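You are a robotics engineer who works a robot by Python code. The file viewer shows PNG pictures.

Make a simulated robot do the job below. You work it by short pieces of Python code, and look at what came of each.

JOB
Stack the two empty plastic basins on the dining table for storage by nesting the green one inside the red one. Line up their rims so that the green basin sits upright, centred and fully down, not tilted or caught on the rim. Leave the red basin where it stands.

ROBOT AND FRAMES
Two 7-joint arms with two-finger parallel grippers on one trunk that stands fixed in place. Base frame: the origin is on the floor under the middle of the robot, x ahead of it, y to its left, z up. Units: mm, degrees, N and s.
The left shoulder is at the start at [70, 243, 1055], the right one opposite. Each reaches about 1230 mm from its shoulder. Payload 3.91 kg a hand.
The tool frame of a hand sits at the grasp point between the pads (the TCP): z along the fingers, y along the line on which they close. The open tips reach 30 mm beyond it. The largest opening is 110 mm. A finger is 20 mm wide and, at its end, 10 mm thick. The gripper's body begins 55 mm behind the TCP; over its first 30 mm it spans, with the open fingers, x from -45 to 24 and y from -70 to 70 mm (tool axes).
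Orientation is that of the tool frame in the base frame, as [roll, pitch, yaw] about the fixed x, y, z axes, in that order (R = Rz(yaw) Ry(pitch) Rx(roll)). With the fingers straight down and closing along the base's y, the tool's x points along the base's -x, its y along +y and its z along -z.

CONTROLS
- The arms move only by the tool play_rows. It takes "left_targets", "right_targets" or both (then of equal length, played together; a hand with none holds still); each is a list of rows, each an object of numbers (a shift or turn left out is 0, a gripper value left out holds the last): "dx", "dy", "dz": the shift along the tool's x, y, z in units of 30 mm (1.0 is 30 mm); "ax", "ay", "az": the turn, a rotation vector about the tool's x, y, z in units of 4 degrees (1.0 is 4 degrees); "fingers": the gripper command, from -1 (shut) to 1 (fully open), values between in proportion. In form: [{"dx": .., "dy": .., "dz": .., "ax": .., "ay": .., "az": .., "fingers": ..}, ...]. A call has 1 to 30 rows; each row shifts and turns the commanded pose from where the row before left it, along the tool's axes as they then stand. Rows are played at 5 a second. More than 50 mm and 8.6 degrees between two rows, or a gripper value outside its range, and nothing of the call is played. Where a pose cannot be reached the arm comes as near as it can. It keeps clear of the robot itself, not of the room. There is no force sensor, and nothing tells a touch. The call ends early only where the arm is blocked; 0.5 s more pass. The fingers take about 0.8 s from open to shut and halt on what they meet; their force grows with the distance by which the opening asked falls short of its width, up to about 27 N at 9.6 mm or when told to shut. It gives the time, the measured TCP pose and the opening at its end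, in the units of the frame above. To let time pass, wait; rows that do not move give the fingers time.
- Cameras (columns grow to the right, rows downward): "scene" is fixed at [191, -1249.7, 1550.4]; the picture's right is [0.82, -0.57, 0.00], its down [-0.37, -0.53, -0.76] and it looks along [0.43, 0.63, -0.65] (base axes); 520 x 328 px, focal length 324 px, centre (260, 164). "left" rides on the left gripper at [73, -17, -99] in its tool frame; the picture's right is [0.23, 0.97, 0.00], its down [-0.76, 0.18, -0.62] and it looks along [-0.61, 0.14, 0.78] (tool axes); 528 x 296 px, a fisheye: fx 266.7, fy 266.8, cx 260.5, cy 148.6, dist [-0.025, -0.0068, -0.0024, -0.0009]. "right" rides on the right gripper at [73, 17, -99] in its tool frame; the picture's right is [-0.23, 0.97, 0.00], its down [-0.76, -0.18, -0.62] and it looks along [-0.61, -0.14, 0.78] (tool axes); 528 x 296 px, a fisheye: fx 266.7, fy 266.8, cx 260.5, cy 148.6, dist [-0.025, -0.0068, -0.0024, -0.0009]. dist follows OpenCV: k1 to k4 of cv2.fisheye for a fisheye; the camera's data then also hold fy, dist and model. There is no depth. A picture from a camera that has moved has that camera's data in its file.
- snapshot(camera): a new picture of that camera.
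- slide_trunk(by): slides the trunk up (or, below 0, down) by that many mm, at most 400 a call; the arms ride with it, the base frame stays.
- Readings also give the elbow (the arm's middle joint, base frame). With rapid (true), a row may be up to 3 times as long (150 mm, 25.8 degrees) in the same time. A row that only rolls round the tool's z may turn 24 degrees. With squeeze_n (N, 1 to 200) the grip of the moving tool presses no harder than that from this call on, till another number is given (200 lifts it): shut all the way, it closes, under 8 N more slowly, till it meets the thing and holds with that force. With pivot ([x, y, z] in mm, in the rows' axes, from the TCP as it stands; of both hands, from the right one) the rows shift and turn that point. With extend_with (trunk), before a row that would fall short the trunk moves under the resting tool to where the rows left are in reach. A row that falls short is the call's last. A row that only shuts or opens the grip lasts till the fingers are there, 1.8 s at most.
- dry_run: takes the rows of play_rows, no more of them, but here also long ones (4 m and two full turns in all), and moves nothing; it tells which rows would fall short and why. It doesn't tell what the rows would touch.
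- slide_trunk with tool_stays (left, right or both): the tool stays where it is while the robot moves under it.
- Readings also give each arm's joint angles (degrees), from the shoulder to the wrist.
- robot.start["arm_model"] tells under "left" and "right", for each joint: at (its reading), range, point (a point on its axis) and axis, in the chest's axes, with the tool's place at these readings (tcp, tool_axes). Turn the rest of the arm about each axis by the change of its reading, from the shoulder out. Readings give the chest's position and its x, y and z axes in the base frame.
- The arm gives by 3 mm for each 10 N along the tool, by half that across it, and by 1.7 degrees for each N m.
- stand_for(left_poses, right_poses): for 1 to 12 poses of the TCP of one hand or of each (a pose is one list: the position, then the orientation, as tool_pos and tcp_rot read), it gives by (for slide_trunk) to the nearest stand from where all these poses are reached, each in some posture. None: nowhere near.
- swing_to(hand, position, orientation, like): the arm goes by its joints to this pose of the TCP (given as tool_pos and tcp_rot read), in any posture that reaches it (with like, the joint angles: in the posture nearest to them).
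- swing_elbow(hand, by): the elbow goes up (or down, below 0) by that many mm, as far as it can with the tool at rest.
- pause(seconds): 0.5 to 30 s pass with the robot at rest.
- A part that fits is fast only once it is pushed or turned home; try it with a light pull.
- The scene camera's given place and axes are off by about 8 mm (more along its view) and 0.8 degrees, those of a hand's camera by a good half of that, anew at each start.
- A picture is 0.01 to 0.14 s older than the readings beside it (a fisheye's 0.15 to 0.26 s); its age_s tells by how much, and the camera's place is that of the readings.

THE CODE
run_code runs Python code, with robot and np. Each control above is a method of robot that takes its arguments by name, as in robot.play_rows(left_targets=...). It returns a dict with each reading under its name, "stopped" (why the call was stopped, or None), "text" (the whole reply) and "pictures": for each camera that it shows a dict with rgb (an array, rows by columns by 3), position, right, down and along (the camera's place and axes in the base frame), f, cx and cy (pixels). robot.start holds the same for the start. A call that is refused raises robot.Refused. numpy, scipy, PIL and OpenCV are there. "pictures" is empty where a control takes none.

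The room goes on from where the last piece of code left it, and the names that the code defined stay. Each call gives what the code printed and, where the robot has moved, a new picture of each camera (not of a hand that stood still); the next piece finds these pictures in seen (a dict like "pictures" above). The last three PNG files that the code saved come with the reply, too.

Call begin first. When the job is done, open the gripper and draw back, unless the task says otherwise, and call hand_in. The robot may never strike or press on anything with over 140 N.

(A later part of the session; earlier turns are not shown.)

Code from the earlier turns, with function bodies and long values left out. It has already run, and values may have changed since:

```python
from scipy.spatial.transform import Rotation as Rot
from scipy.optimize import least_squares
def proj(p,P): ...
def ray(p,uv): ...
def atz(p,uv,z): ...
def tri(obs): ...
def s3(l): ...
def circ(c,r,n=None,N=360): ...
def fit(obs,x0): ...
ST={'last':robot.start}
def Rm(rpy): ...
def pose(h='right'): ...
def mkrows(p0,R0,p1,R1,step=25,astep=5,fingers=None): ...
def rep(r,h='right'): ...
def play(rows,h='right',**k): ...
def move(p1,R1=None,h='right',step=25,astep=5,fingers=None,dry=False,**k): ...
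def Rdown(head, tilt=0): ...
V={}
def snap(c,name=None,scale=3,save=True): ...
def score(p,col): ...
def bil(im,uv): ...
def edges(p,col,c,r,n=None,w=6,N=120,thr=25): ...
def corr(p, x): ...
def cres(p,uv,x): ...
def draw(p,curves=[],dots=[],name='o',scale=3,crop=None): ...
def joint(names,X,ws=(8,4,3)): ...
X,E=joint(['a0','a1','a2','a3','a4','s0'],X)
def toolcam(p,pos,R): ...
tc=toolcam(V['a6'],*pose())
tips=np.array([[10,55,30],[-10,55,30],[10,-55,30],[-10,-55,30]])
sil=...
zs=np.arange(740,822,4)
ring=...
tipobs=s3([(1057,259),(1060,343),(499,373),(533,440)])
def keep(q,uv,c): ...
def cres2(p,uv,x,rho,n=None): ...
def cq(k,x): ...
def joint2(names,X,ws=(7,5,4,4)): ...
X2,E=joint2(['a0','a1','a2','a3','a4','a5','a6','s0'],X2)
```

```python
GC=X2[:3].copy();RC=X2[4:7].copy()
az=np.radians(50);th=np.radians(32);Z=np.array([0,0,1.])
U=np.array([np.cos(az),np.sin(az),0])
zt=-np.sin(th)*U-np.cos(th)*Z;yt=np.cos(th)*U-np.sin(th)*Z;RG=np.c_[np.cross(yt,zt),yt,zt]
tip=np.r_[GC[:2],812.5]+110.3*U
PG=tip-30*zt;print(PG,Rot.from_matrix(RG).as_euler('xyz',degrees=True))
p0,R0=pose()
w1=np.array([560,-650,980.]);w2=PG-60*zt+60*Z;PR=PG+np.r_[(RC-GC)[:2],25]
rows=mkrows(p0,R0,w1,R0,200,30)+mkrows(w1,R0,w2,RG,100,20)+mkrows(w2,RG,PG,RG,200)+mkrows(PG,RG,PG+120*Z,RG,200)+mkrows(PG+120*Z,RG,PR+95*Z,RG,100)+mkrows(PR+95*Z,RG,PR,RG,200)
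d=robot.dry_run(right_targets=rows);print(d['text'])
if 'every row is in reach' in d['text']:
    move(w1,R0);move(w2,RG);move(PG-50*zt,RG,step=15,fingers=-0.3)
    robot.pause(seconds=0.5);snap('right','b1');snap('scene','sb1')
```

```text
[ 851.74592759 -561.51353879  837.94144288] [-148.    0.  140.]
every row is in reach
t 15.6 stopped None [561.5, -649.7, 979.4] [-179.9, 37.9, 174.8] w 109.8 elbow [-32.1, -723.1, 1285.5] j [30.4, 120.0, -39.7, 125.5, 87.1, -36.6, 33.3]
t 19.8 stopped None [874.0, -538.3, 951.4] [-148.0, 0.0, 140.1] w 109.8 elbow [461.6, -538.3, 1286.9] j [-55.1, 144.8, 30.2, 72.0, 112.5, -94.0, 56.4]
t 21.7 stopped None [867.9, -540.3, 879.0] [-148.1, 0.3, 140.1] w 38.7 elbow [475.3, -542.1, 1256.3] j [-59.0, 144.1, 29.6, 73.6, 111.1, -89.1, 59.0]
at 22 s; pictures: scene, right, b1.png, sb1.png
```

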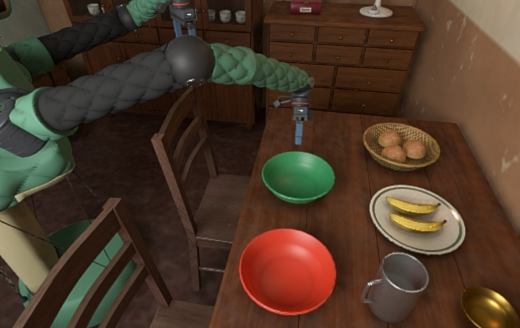

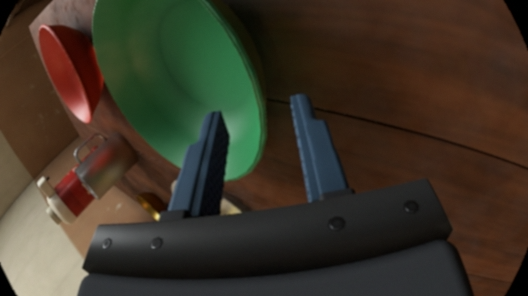

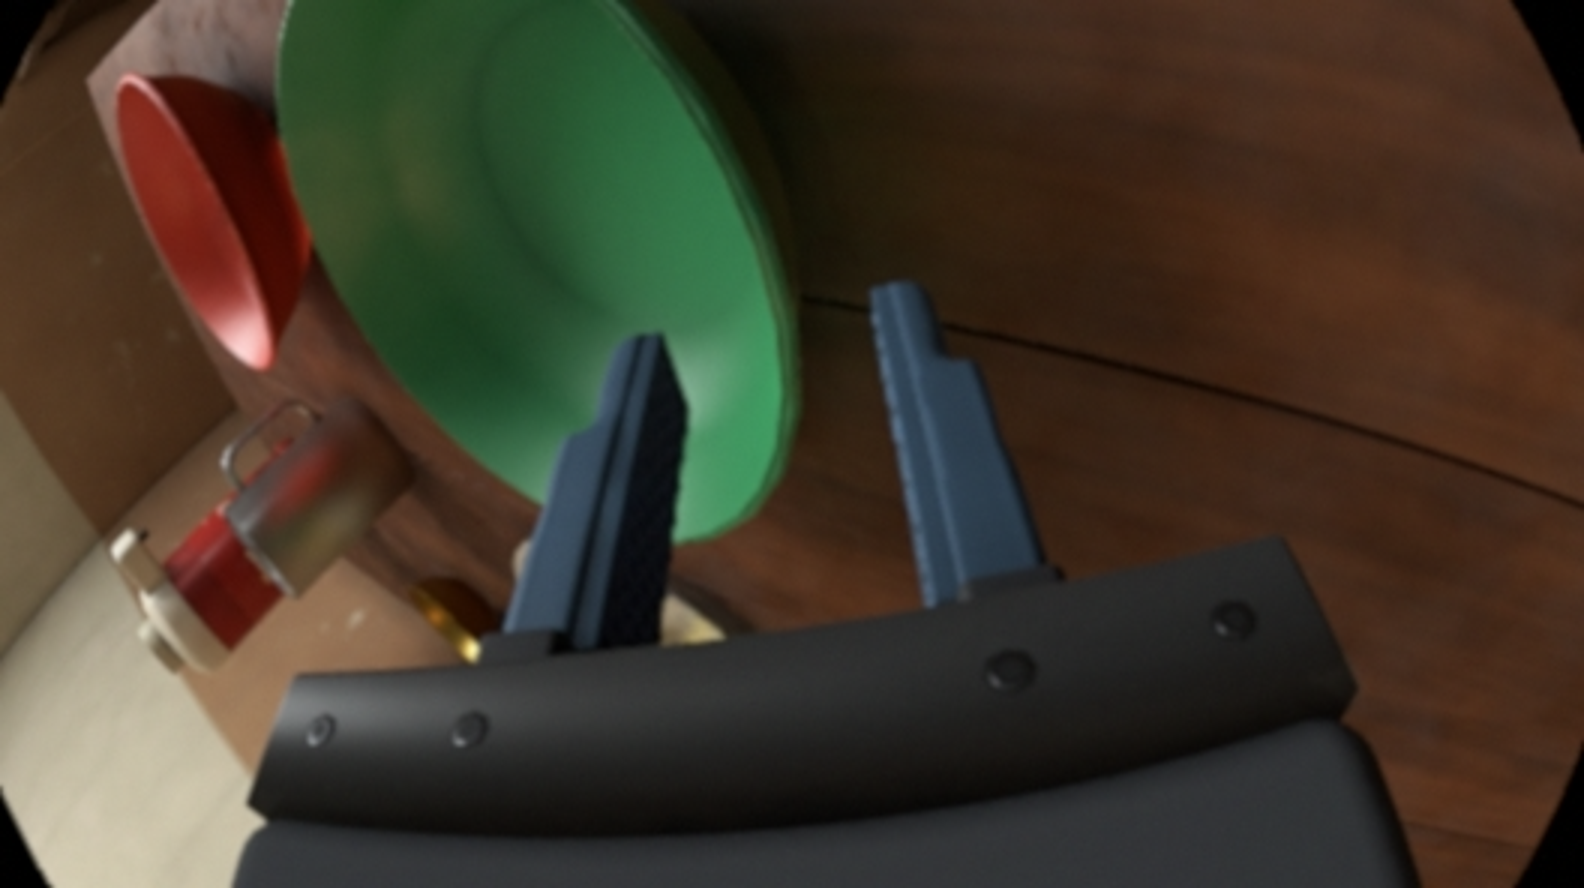

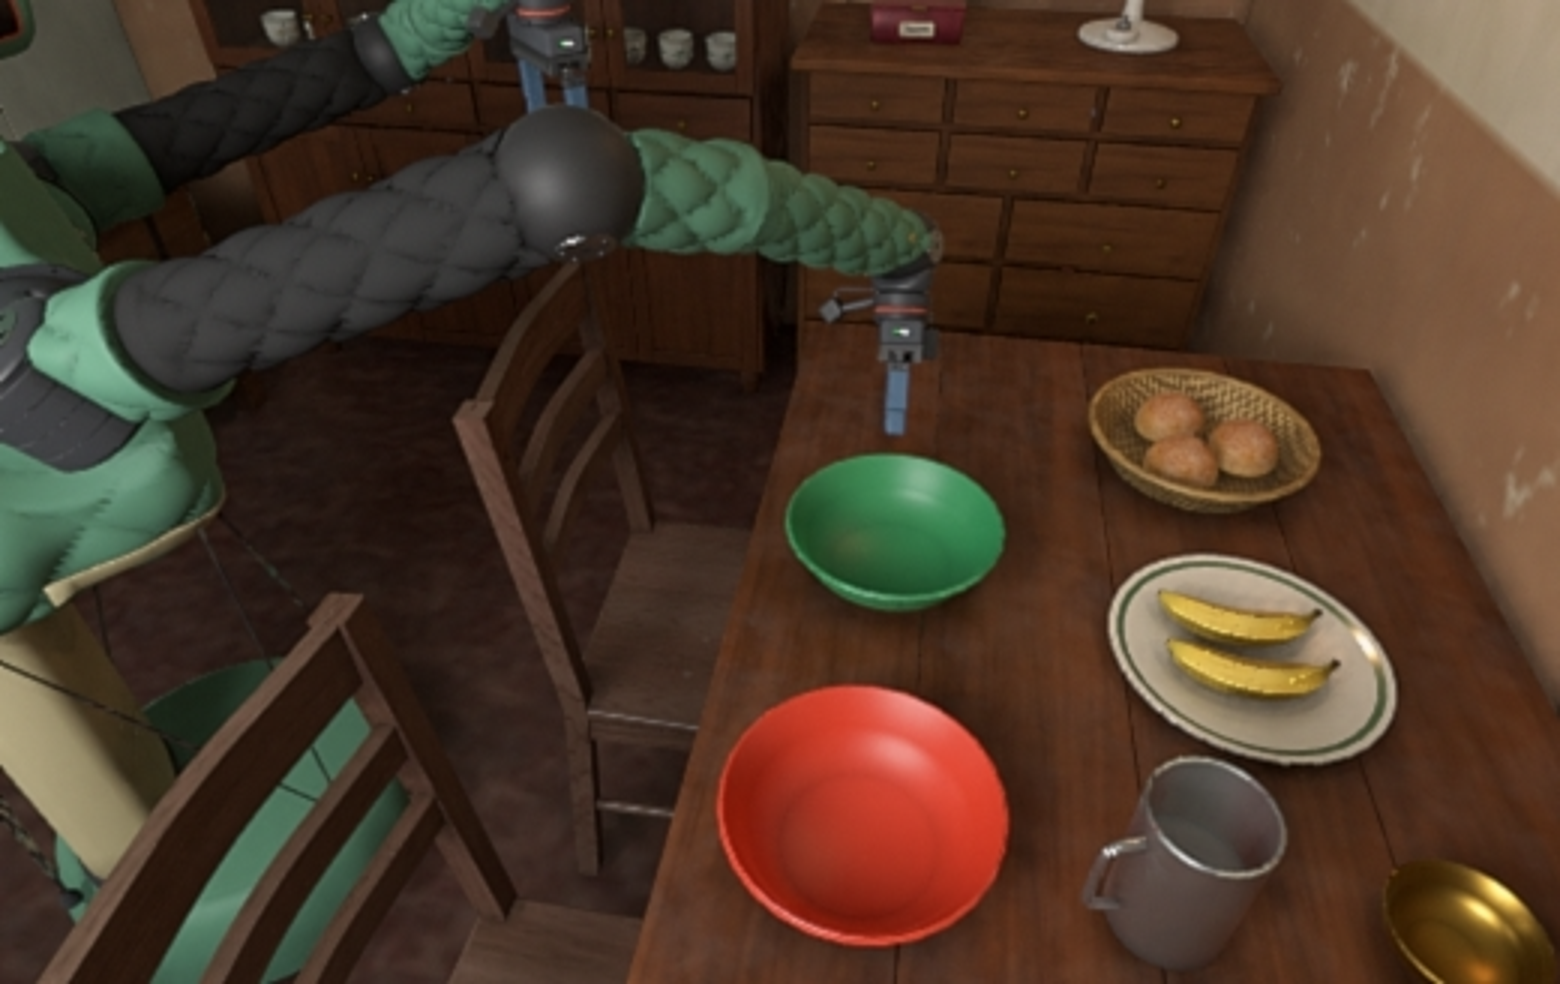

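```python
ST['last']=robot.swing_elbow(hand='right',by=-50);rep(ST['last'])
move(PG-15*zt,RG,step=10);move(PG,RG,step=5)
ST['last']=robot.pause(seconds=0.5);rep(ST['last']);snap('right','b2',save=False)
for k in('b1','b2'): draw(cq(k,X2),[circ(GC,120.5,N=240),circ(RC,120.5,N=120)],name='o'+k)
p,R=pose();print('rim in tool',R.T@(GC+120.5*U-p))
```

```text
t 23.4 stopped None [865.9, -540.2, 879.4] [-148.0, 0.2, 140.1] w 38.7 elbow [461.6, -583.5, 1212.8] j [-64.5, 138.2, 43.5, 73.8, 101.2, -96.8, 61.3]
t 24.8 stopped None [859.7, -557.5, 851.4] [-148.0, 0.2, 139.6] w 38.7 elbow [460.0, -590.4, 1201.8] j [-65.1, 137.6, 41.2, 74.0, 101.6, -94.3, 61.3]
t 25.9 stopped None [852.1, -560.9, 837.4] [-148.0, -0.6, 140.1] w 38.7 elbow [457.0, -593.4, 1201.5] j [-65.5, 137.1, 40.4, 75.0, 101.6, -93.0, 61.1]
t 26.4 stopped None [852.0, -561.0, 837.7] [-148.0, -0.5, 140.1] w 38.7 elbow [457.0, -593.4, 1201.5] j [-65.5, 137.1, 40.4, 75.0, 101.6, -93.1, 61.1]
rim in tool [-0.22101654  0.5533189  12.68826114]
at 26 s; pictures: scene, right, ob1.png, ob2.png
```

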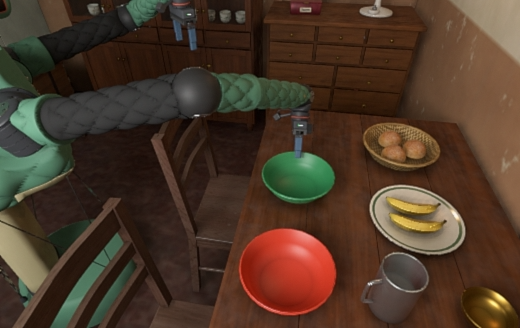

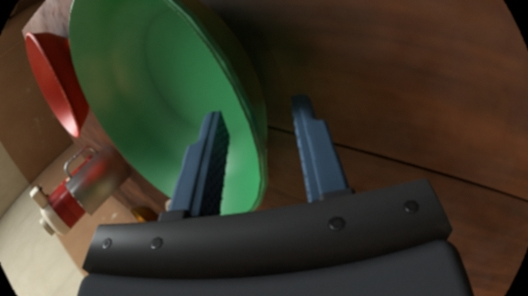

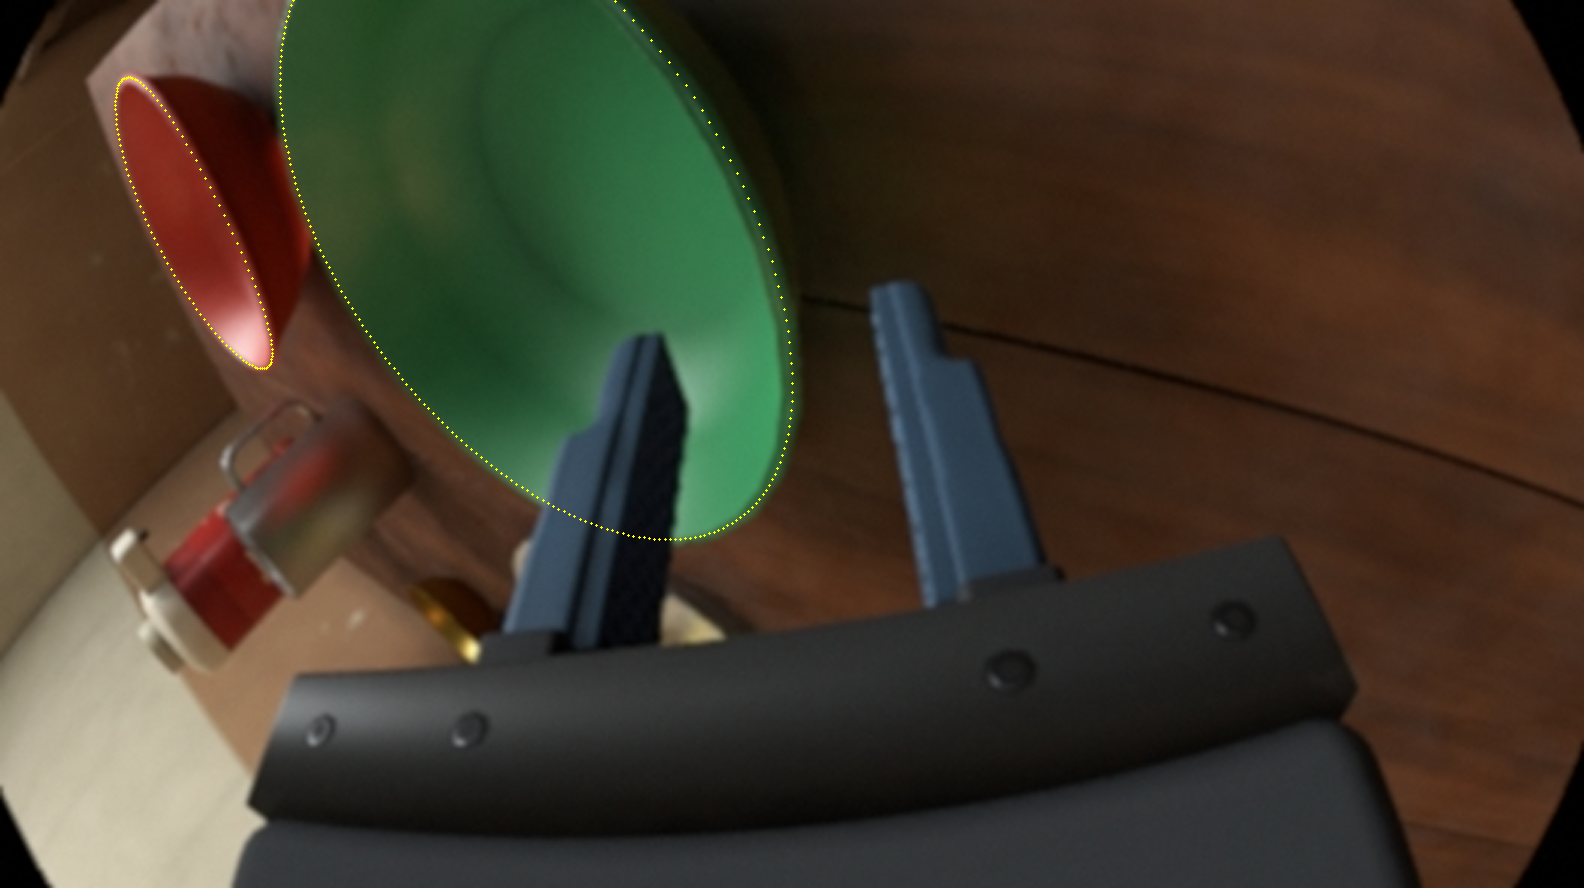

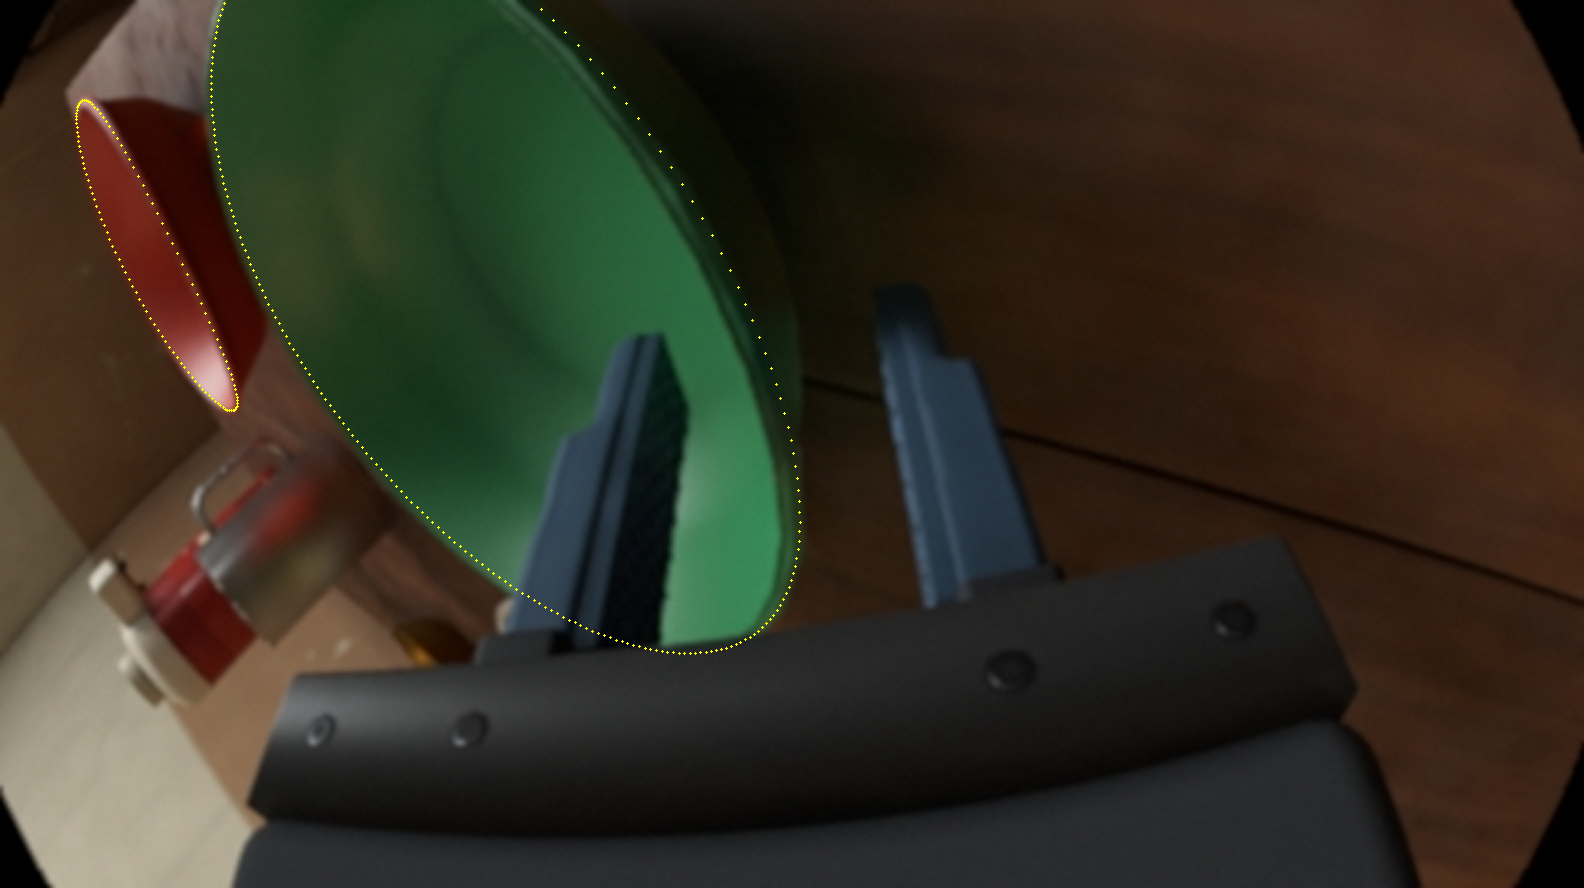

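```python
play([dict(dy=-1.5/30,fingers=-0.6),dict(fingers=-0.7),dict(fingers=-0.75)])
play([dict(fingers=-0.8),dict(fingers=-0.9),dict(fingers=-1),dict(fingers=-1),dict(fingers=-1)])
ST['last']=robot.pause(seconds=0.5);rep(ST['last']);snap('right','b3',save=False);snap('scene','sb3',save=False)
for k in('b3','sb3'): draw(cq(k,X2),[circ(GC,120.5,N=120),circ(RC,120.5,N=120)],name='o'+k)
```

```text
t 27.3 stopped None [850.2, -560.9, 838.7] [-148.0, -0.1, 140.1] w 13.7 elbow [452.7, -592.3, 1203.2] j [-65.2, 136.9, 40.3, 75.5, 101.3, -92.9, 61.5]
t 33.5 stopped None [849.1, -562.1, 837.0] [-148.3, -0.4, 140.1] w 2.2 elbow [455.1, -593.6, 1200.8] j [-65.3, 136.8, 40.4, 75.4, 101.5, -92.8, 61.4]
t 34.0 stopped None [849.1, -562.1, 837.0] [-148.3, -0.4, 140.1] w 2.2 elbow [455.1, -593.6, 1200.8] j [-65.3, 136.8, 40.4, 75.4, 101.5, -92.8, 61.4]
at 34 s; pictures: scene, right, ob3.png, osb3.png
```

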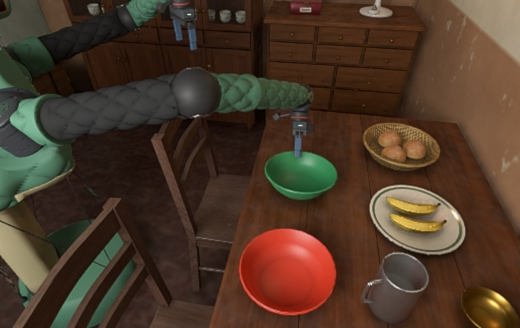

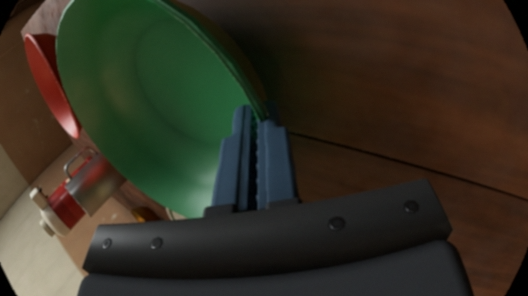

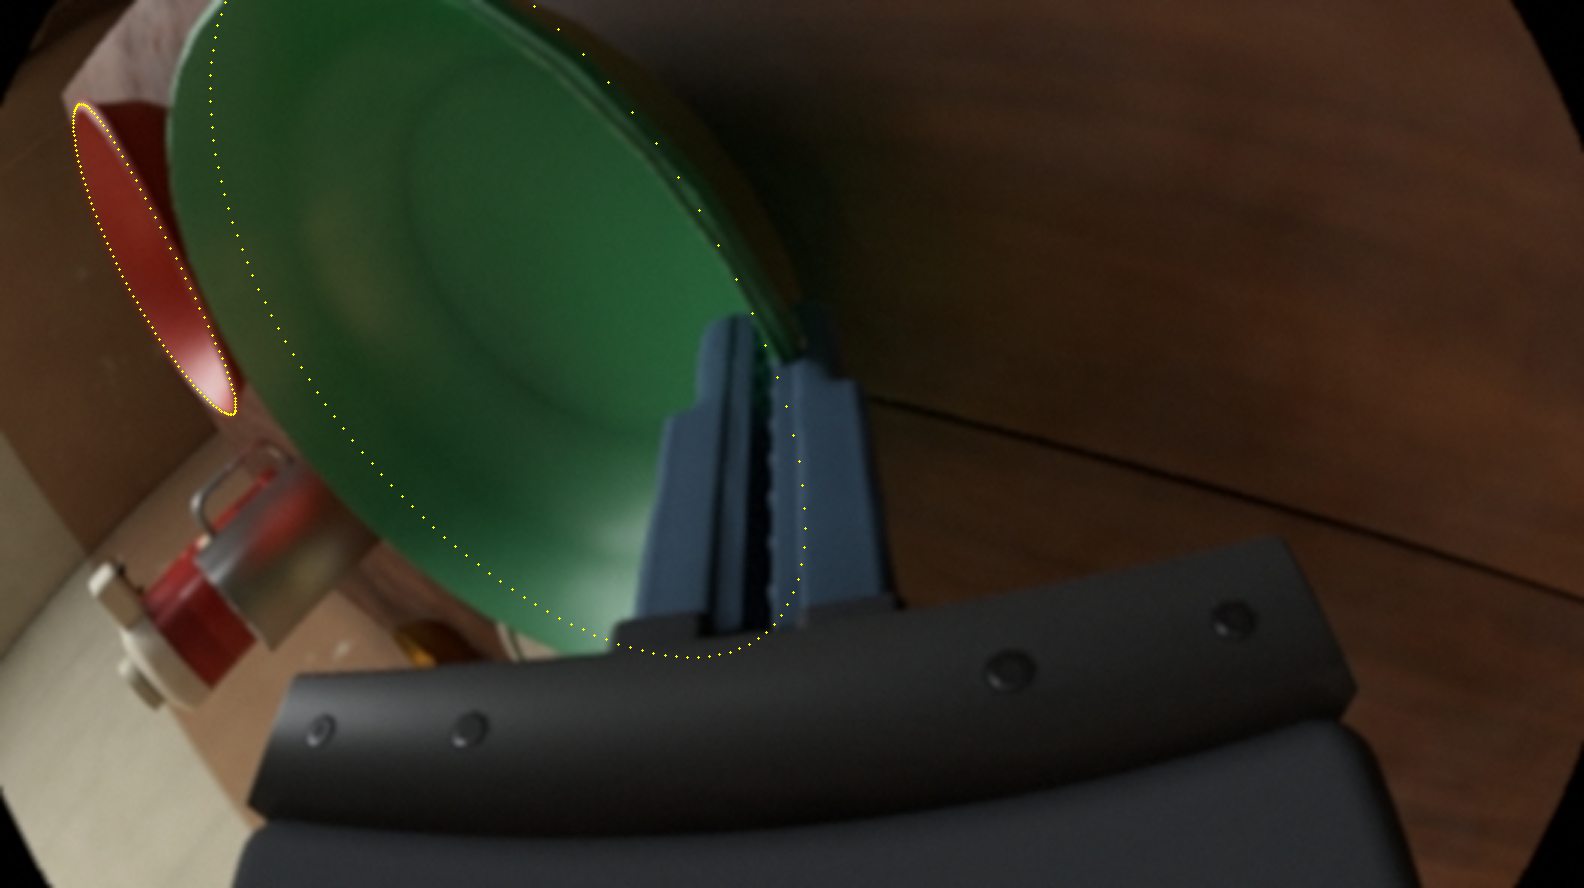

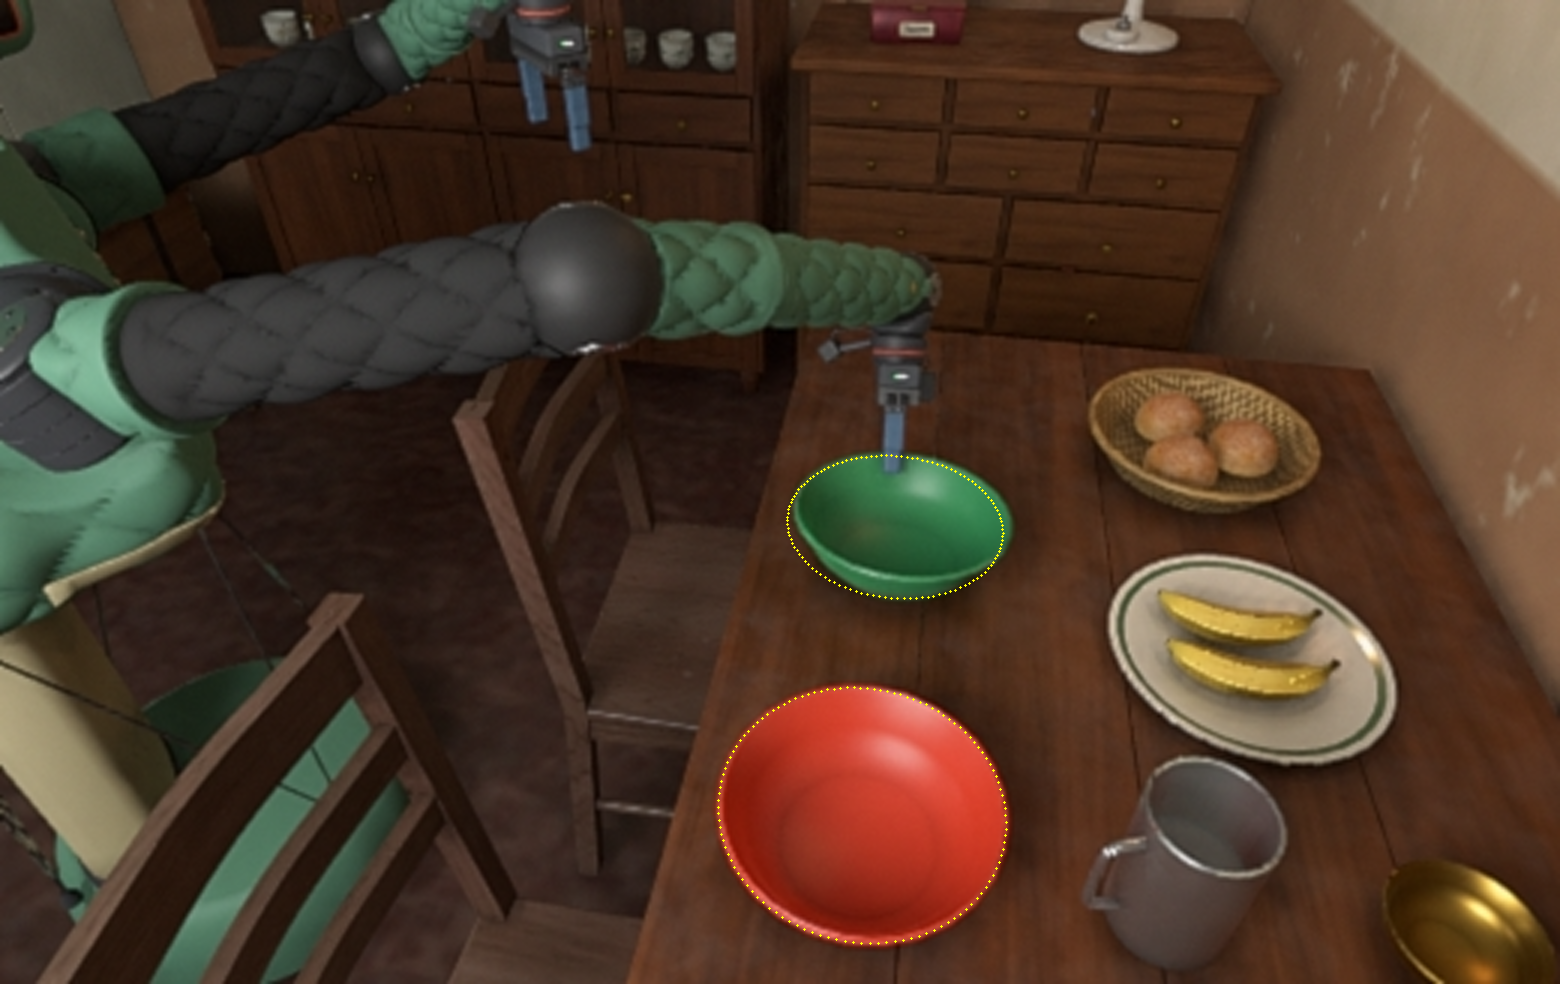

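```python
p,R=pose();move(p+30*Z,R,step=6);move(p+110*Z,R,step=12)
ST['last']=robot.pause(seconds=0.6);rep(ST['last']);snap('right','b4',save=False);snap('scene','sb4',save=False);snap('left','l4',save=False)
def keepn(q,uv,c,n,lim=0.5):
    n=np.array(n,float)/np.linalg.norm(n);d=ray(q,uv);t=((c-q['position'])@n)/(d@n);P=q['position']+d*t[:,None]
    rad=P-c;rad/=np.linalg.norm(rad,axis=1)[:,None];v=q['position']-P
    return (v*rad).sum(1)/(v@n)<lim
def fitfree(names,x0,col='green',ws=(10,7,4,4),extra=None,lim=0.5):
    x=np.array(x0,float)
    for w in ws:
        EE={}
        for k in names:
            q=cq(k,X2);n=(x[3],x[4],1)
            e=edges(q,col,x[:3],122.9,n,w=w,N=200,thr=12)
            EE[k]=e[keepn(q,e,x[:3],n,lim)]
        def f(x):
            o=[cres2(cq(k,X2),e,np.r_[x[:3],120.5],X2[20],(x[3],x[4],1)) for k,e in EE.items() if len(e)>3]
            if extra: o.append(extra(x))
            return np.concatenate(o)
        r=least_squares(f,x,loss='soft_l1',f_scale=.5,x_scale=[1,1,1,.01,.01]);x=r.x
    print('centre',x[:3].round(1),'tilt deg',np.degrees(np.arctan(x[3:])).round(2),'res',np.std(r.fun).round(2),{k:len(e) for k,e in EE.items()})
    for k in names: draw(cq(k,X2),[circ(x[:3],120.5,(x[3],x[4],1),N=120)],[EE[k]],name='o'+k)
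    return x
xg=fitfree(['b4','sb4'],[GC[0]+7,GC[1]-5,GC[2]+110+14,.12*U[0],.12*U[1]])
```

```text
t 35.6 stopped None [849.4, -561.7, 869.4] [-148.1, -0.4, 140.0] w 2.2 elbow [449.2, -596.3, 1217.0] j [-63.0, 136.8, 40.2, 75.5, 102.0, -94.8, 60.5]
t 37.5 stopped None [851.0, -561.3, 946.6] [-148.1, -0.4, 140.0] w 2.2 elbow [433.3, -594.4, 1253.9] j [-57.8, 136.9, 40.2, 75.3, 103.3, -99.5, 58.4]
t 38.1 stopped None [849.5, -562.6, 946.2] [-148.1, -0.4, 140.0] w 2.2 elbow [433.3, -594.4, 1253.9] j [-57.8, 137.0, 40.2, 75.2, 103.3, -99.5, 58.4]
centre [ 783.2 -657.   945.4] tilt deg [6.05 4.24] res 0.34 {'b4': 94, 'sb4': 119}
at 38 s; pictures: scene, right, ob4.png, osb4.png
```

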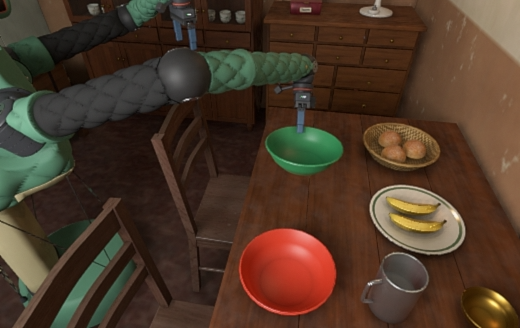

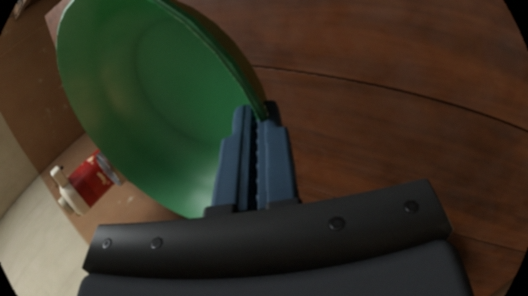

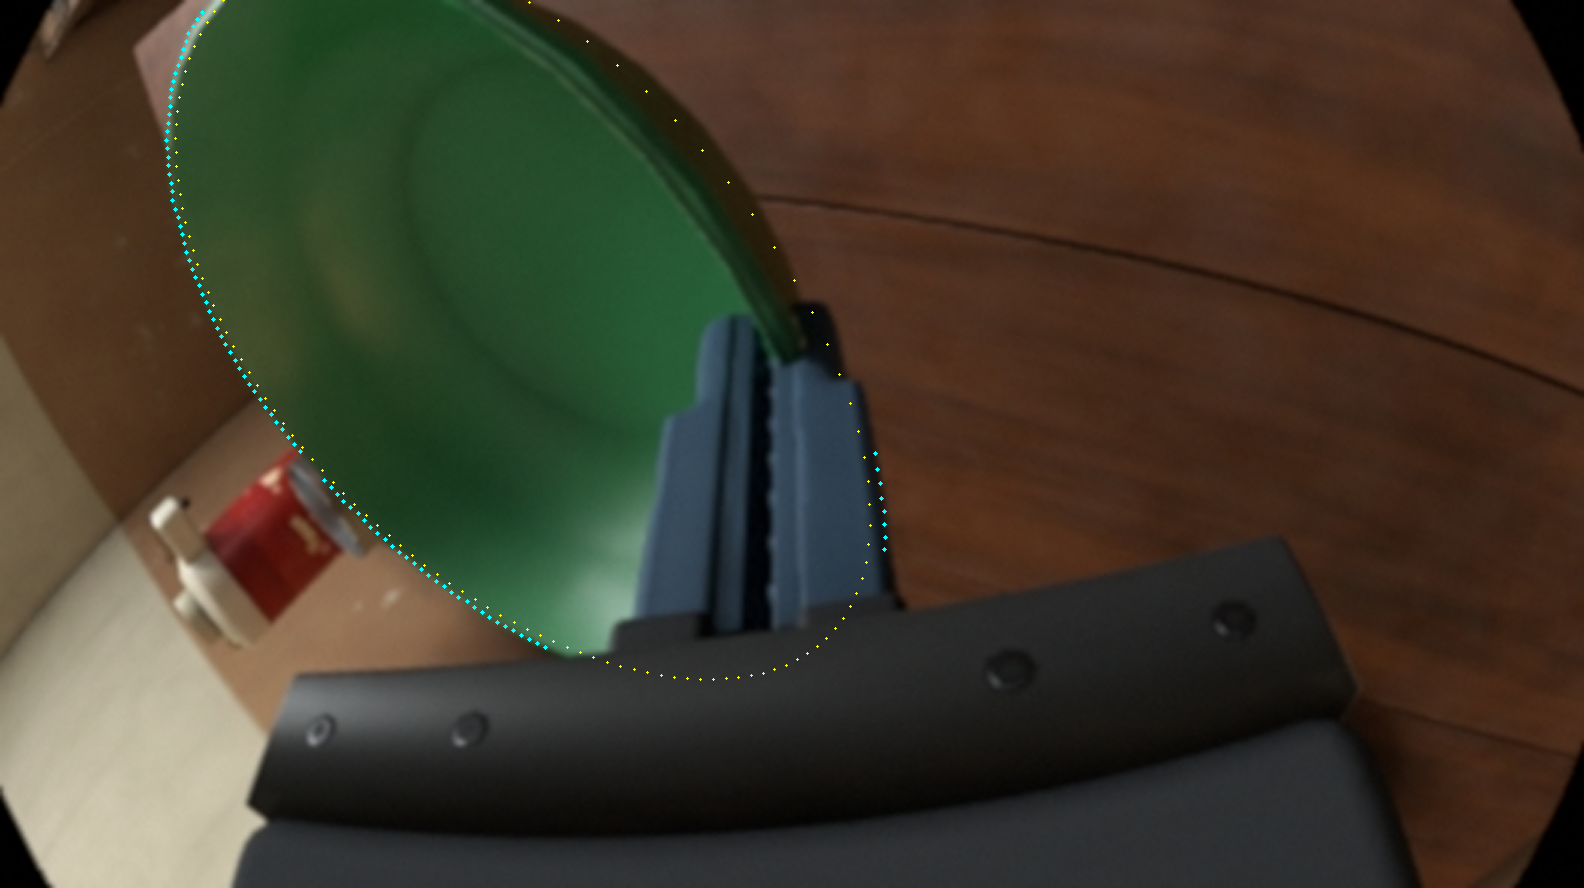

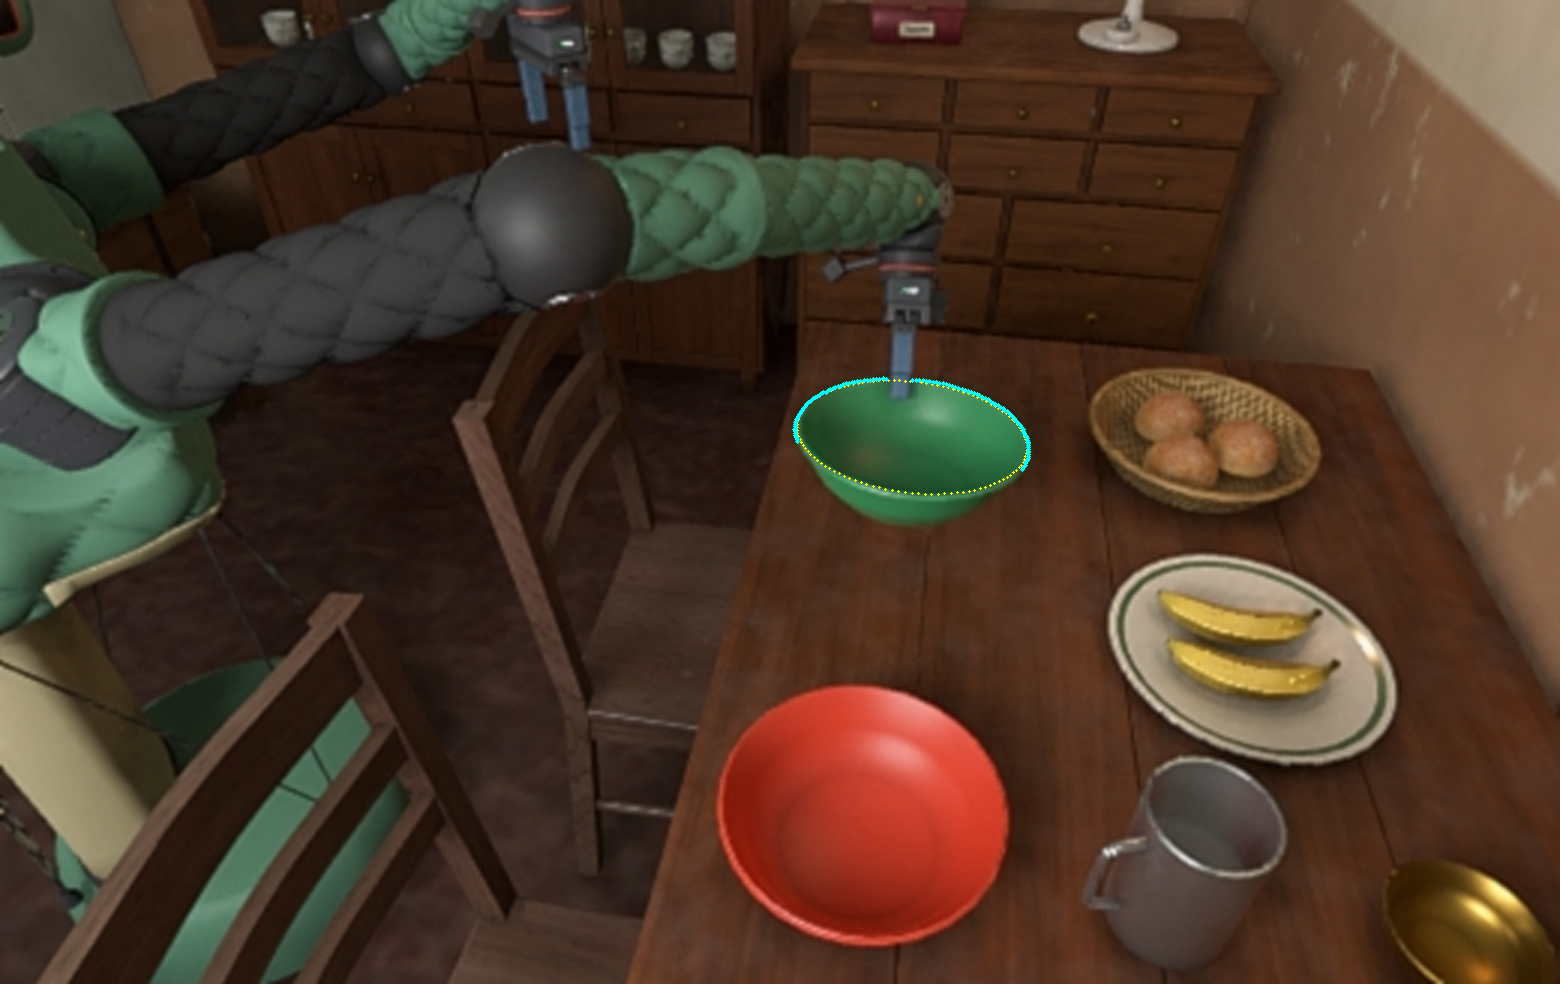

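```python
nearb=s3([(470,2),(560,62),(650,145),(720,238),(770,318)])
def fitheld(kh,ks,x0,ws=(7,4,4),lim=0.5):
    x=np.array(x0,float);p,R=pose()
    for w in ws:
        EE={}
        for k in (kh,ks):
            q=cq(k,X2);n=(x[3],x[4],1)
            e=edges(q,'green',x[:3],122.9,n,w=w,N=200,thr=12)
            e=e[keepn(q,e,x[:3],n,lim)]
            if k==kh: e=e[e[:,0]<195]
            EE[k]=e
        def f(x):
            n=(x[3],x[4],1)
            o=[cres2(cq(k,X2),e,np.r_[x[:3],120.5],X2[20],n) for k,e in EE.items() if len(e)>3]
            C=(circ(x[:3],120.5,n,N=1440)-p)@R
            o.append([(C[:,1].max()-1.0)*1.5])
            o.append(cres2(cq(kh,X2),nearb,np.r_[x[:3],120.5],0,n)*.3)
            return np.concatenate(o)
        r=least_squares(f,x,loss='soft_l1',f_scale=1,x_scale=[1,1,1,.01,.01]);x=r.x
    n=np.array([x[3],x[4],1]);n/=np.linalg.norm(n)
    print('centre',x[:3].round(1),'tilt deg',np.degrees(np.arctan(x[3:])).round(2),'res',np.std(r.fun[:-6]).round(2),r.fun[-6:].round(1),{k:len(e) for k,e in EE.items()})
    C=(circ(x[:3],120.5,n,N=1440)-p)@R
    print('in tool',(R.T@(x[:3]-p)).round(1),(R.T@n).round(3),'rim at fingers',C[np.argmin(np.abs(C[:,0])+(C[:,1]<-50)*99)].round(1))
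    for k in (kh,ks): draw(cq(k,X2),[circ(x[:3],120.5,n,N=120)],[EE[k]],name='o'+k)
    return x,R.T@(x[:3]-p),R.T@n
xg,ct,nt=fitheld('b4','sb4',[GC[0]+7,GC[1]-5,GC[2]+110+14,.12*U[0],.12*U[1]])
```

```text
centre [ 779.3 -661.9  946.4] tilt deg [5.03 3.4 ] res 0.25 [ 6.3 -0.1 -0.   0.3  0.   0.1] {'b4': 89, 'sb4': 121}
in tool [ -10.1 -103.    63.8] [-0.022 -0.439 -0.898] rim at fingers [-0.2  4.7 10.8]
at 38 s; pictures: ob4.png, osb4.png
```

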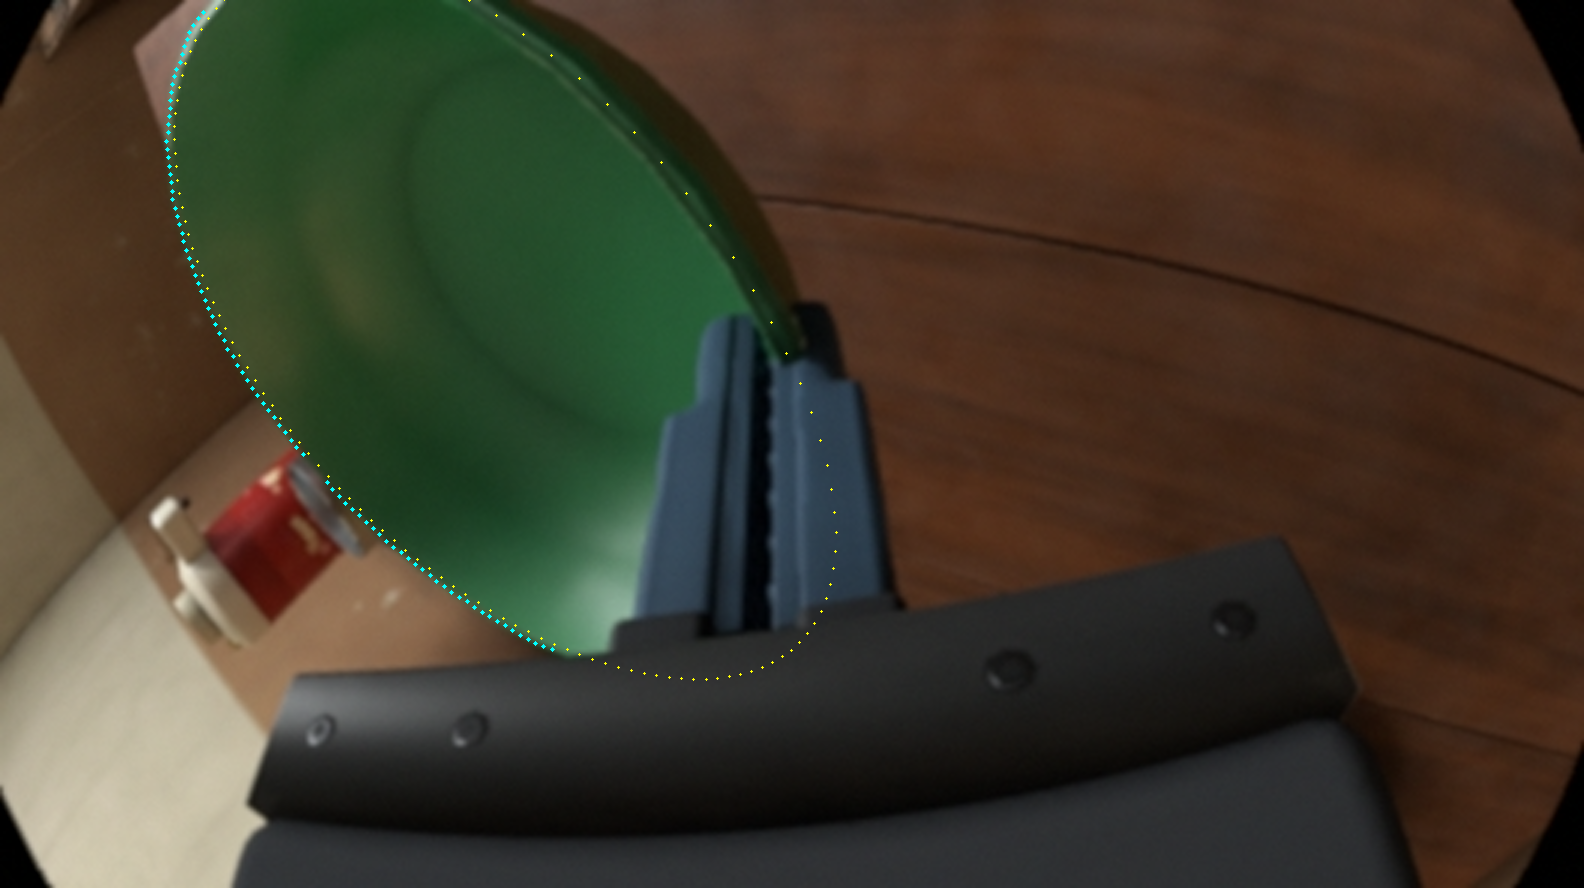

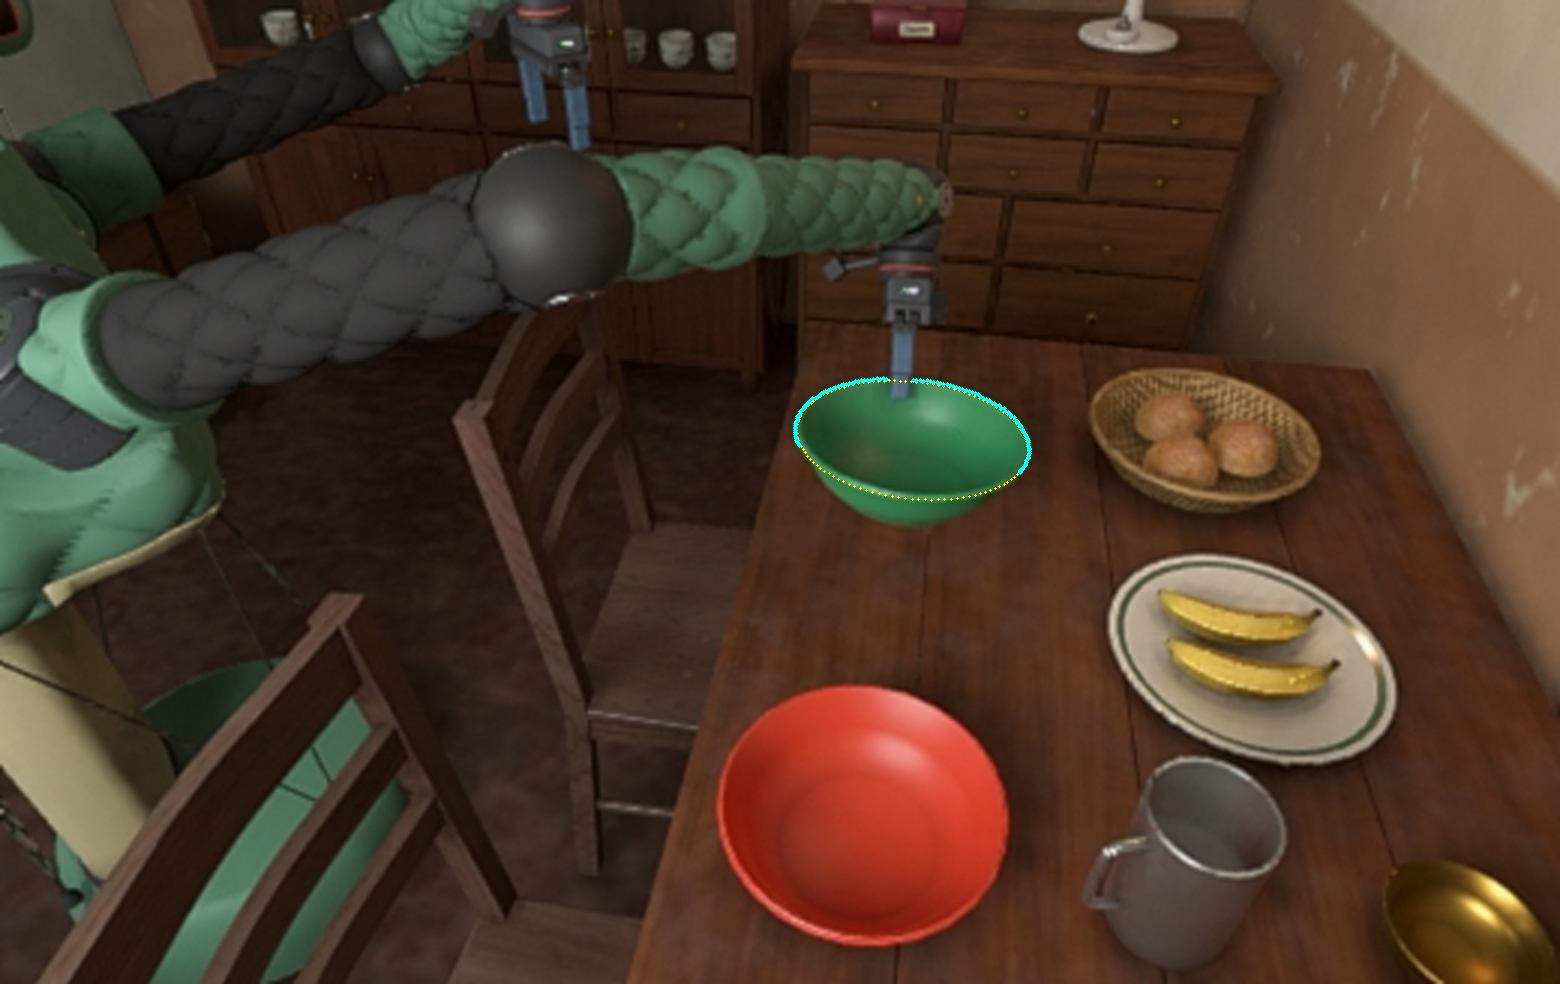

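```python
h,_=tri([(cq('s0',X2),s3((1103,852))),(cq('a6',X2),s3((88,665)))]);print('jug handle',h,_,np.hypot(*(h-RC)[:2]))
def level(R,nt):
    n=R@nt;ax=np.cross(n,Z);a=np.arcsin(np.linalg.norm(ax))
    return Rot.from_rotvec(ax/np.linalg.norm(ax)*a).as_matrix()@R
p,R=pose();RL=level(R,nt);print(Rot.from_matrix(RL).as_euler('xyz',degrees=True))
tgt=np.r_[RC[:2],945]-RL@ct;print(tgt)
if np.hypot(*(h-RC)[:2])>150:
    move(xg[:3]-RL@ct,RL,step=8,astep=1.5);move(tgt,RL,step=16)
    ST['last']=robot.pause(seconds=0.6);rep(ST['last']);snap('right','b5',save=False);snap('scene','sb5',save=False)
    p,R=pose();n=R@nt
    xg,ct2,nt2=fitheld('b5','sb5',np.r_[p+R@ct,n[:2]/n[2]])
```

```text
jug handle [  615.03405156 -1075.53051161   878.94460213] [array([ 0.5, -1.4]), array([-1.4, -1.2])] 190.83545173309298
[-153.92882823    1.26186824  139.95611806]
[ 583.73813097 -814.62050344  956.80155053]
t 39.6 stopped None [849.9, -562.2, 958.7] [-154.2, 1.6, 140.1] w 2.2 elbow [411.5, -612.7, 1255.0] j [-56.0, 134.4, 41.6, 77.5, 103.4, -95.8, 59.7]
t 45.1 stopped None [584.7, -815.3, 956.5] [-154.0, 1.1, 140.2] w 2.2 elbow [126.8, -779.5, 1113.4] j [-18.8, 96.5, 21.8, 95.9, 77.0, -110.0, 44.6]
t 45.7 stopped None [585.0, -815.2, 956.7] [-154.0, 1.1, 140.2] w 2.2 elbow [126.8, -777.8, 1113.8] j [-18.8, 96.5, 21.8, 95.9, 77.1, -110.0, 44.6]
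centre [ 515.4 -912.6  943. ] tilt deg [ 0.13 -0.  ] res 0.24 [ 9.3 -0.8 -0.7 -0.4 -0.6 -0.5] {'b5': 91, 'sb5': 165}
in tool [  -8.6 -101.2   64.8] [-0.021 -0.437 -0.899] rim at fingers [-0.   6.8 12.1]
at 46 s; pictures: scene, right, ob5.png, osb5.png
```

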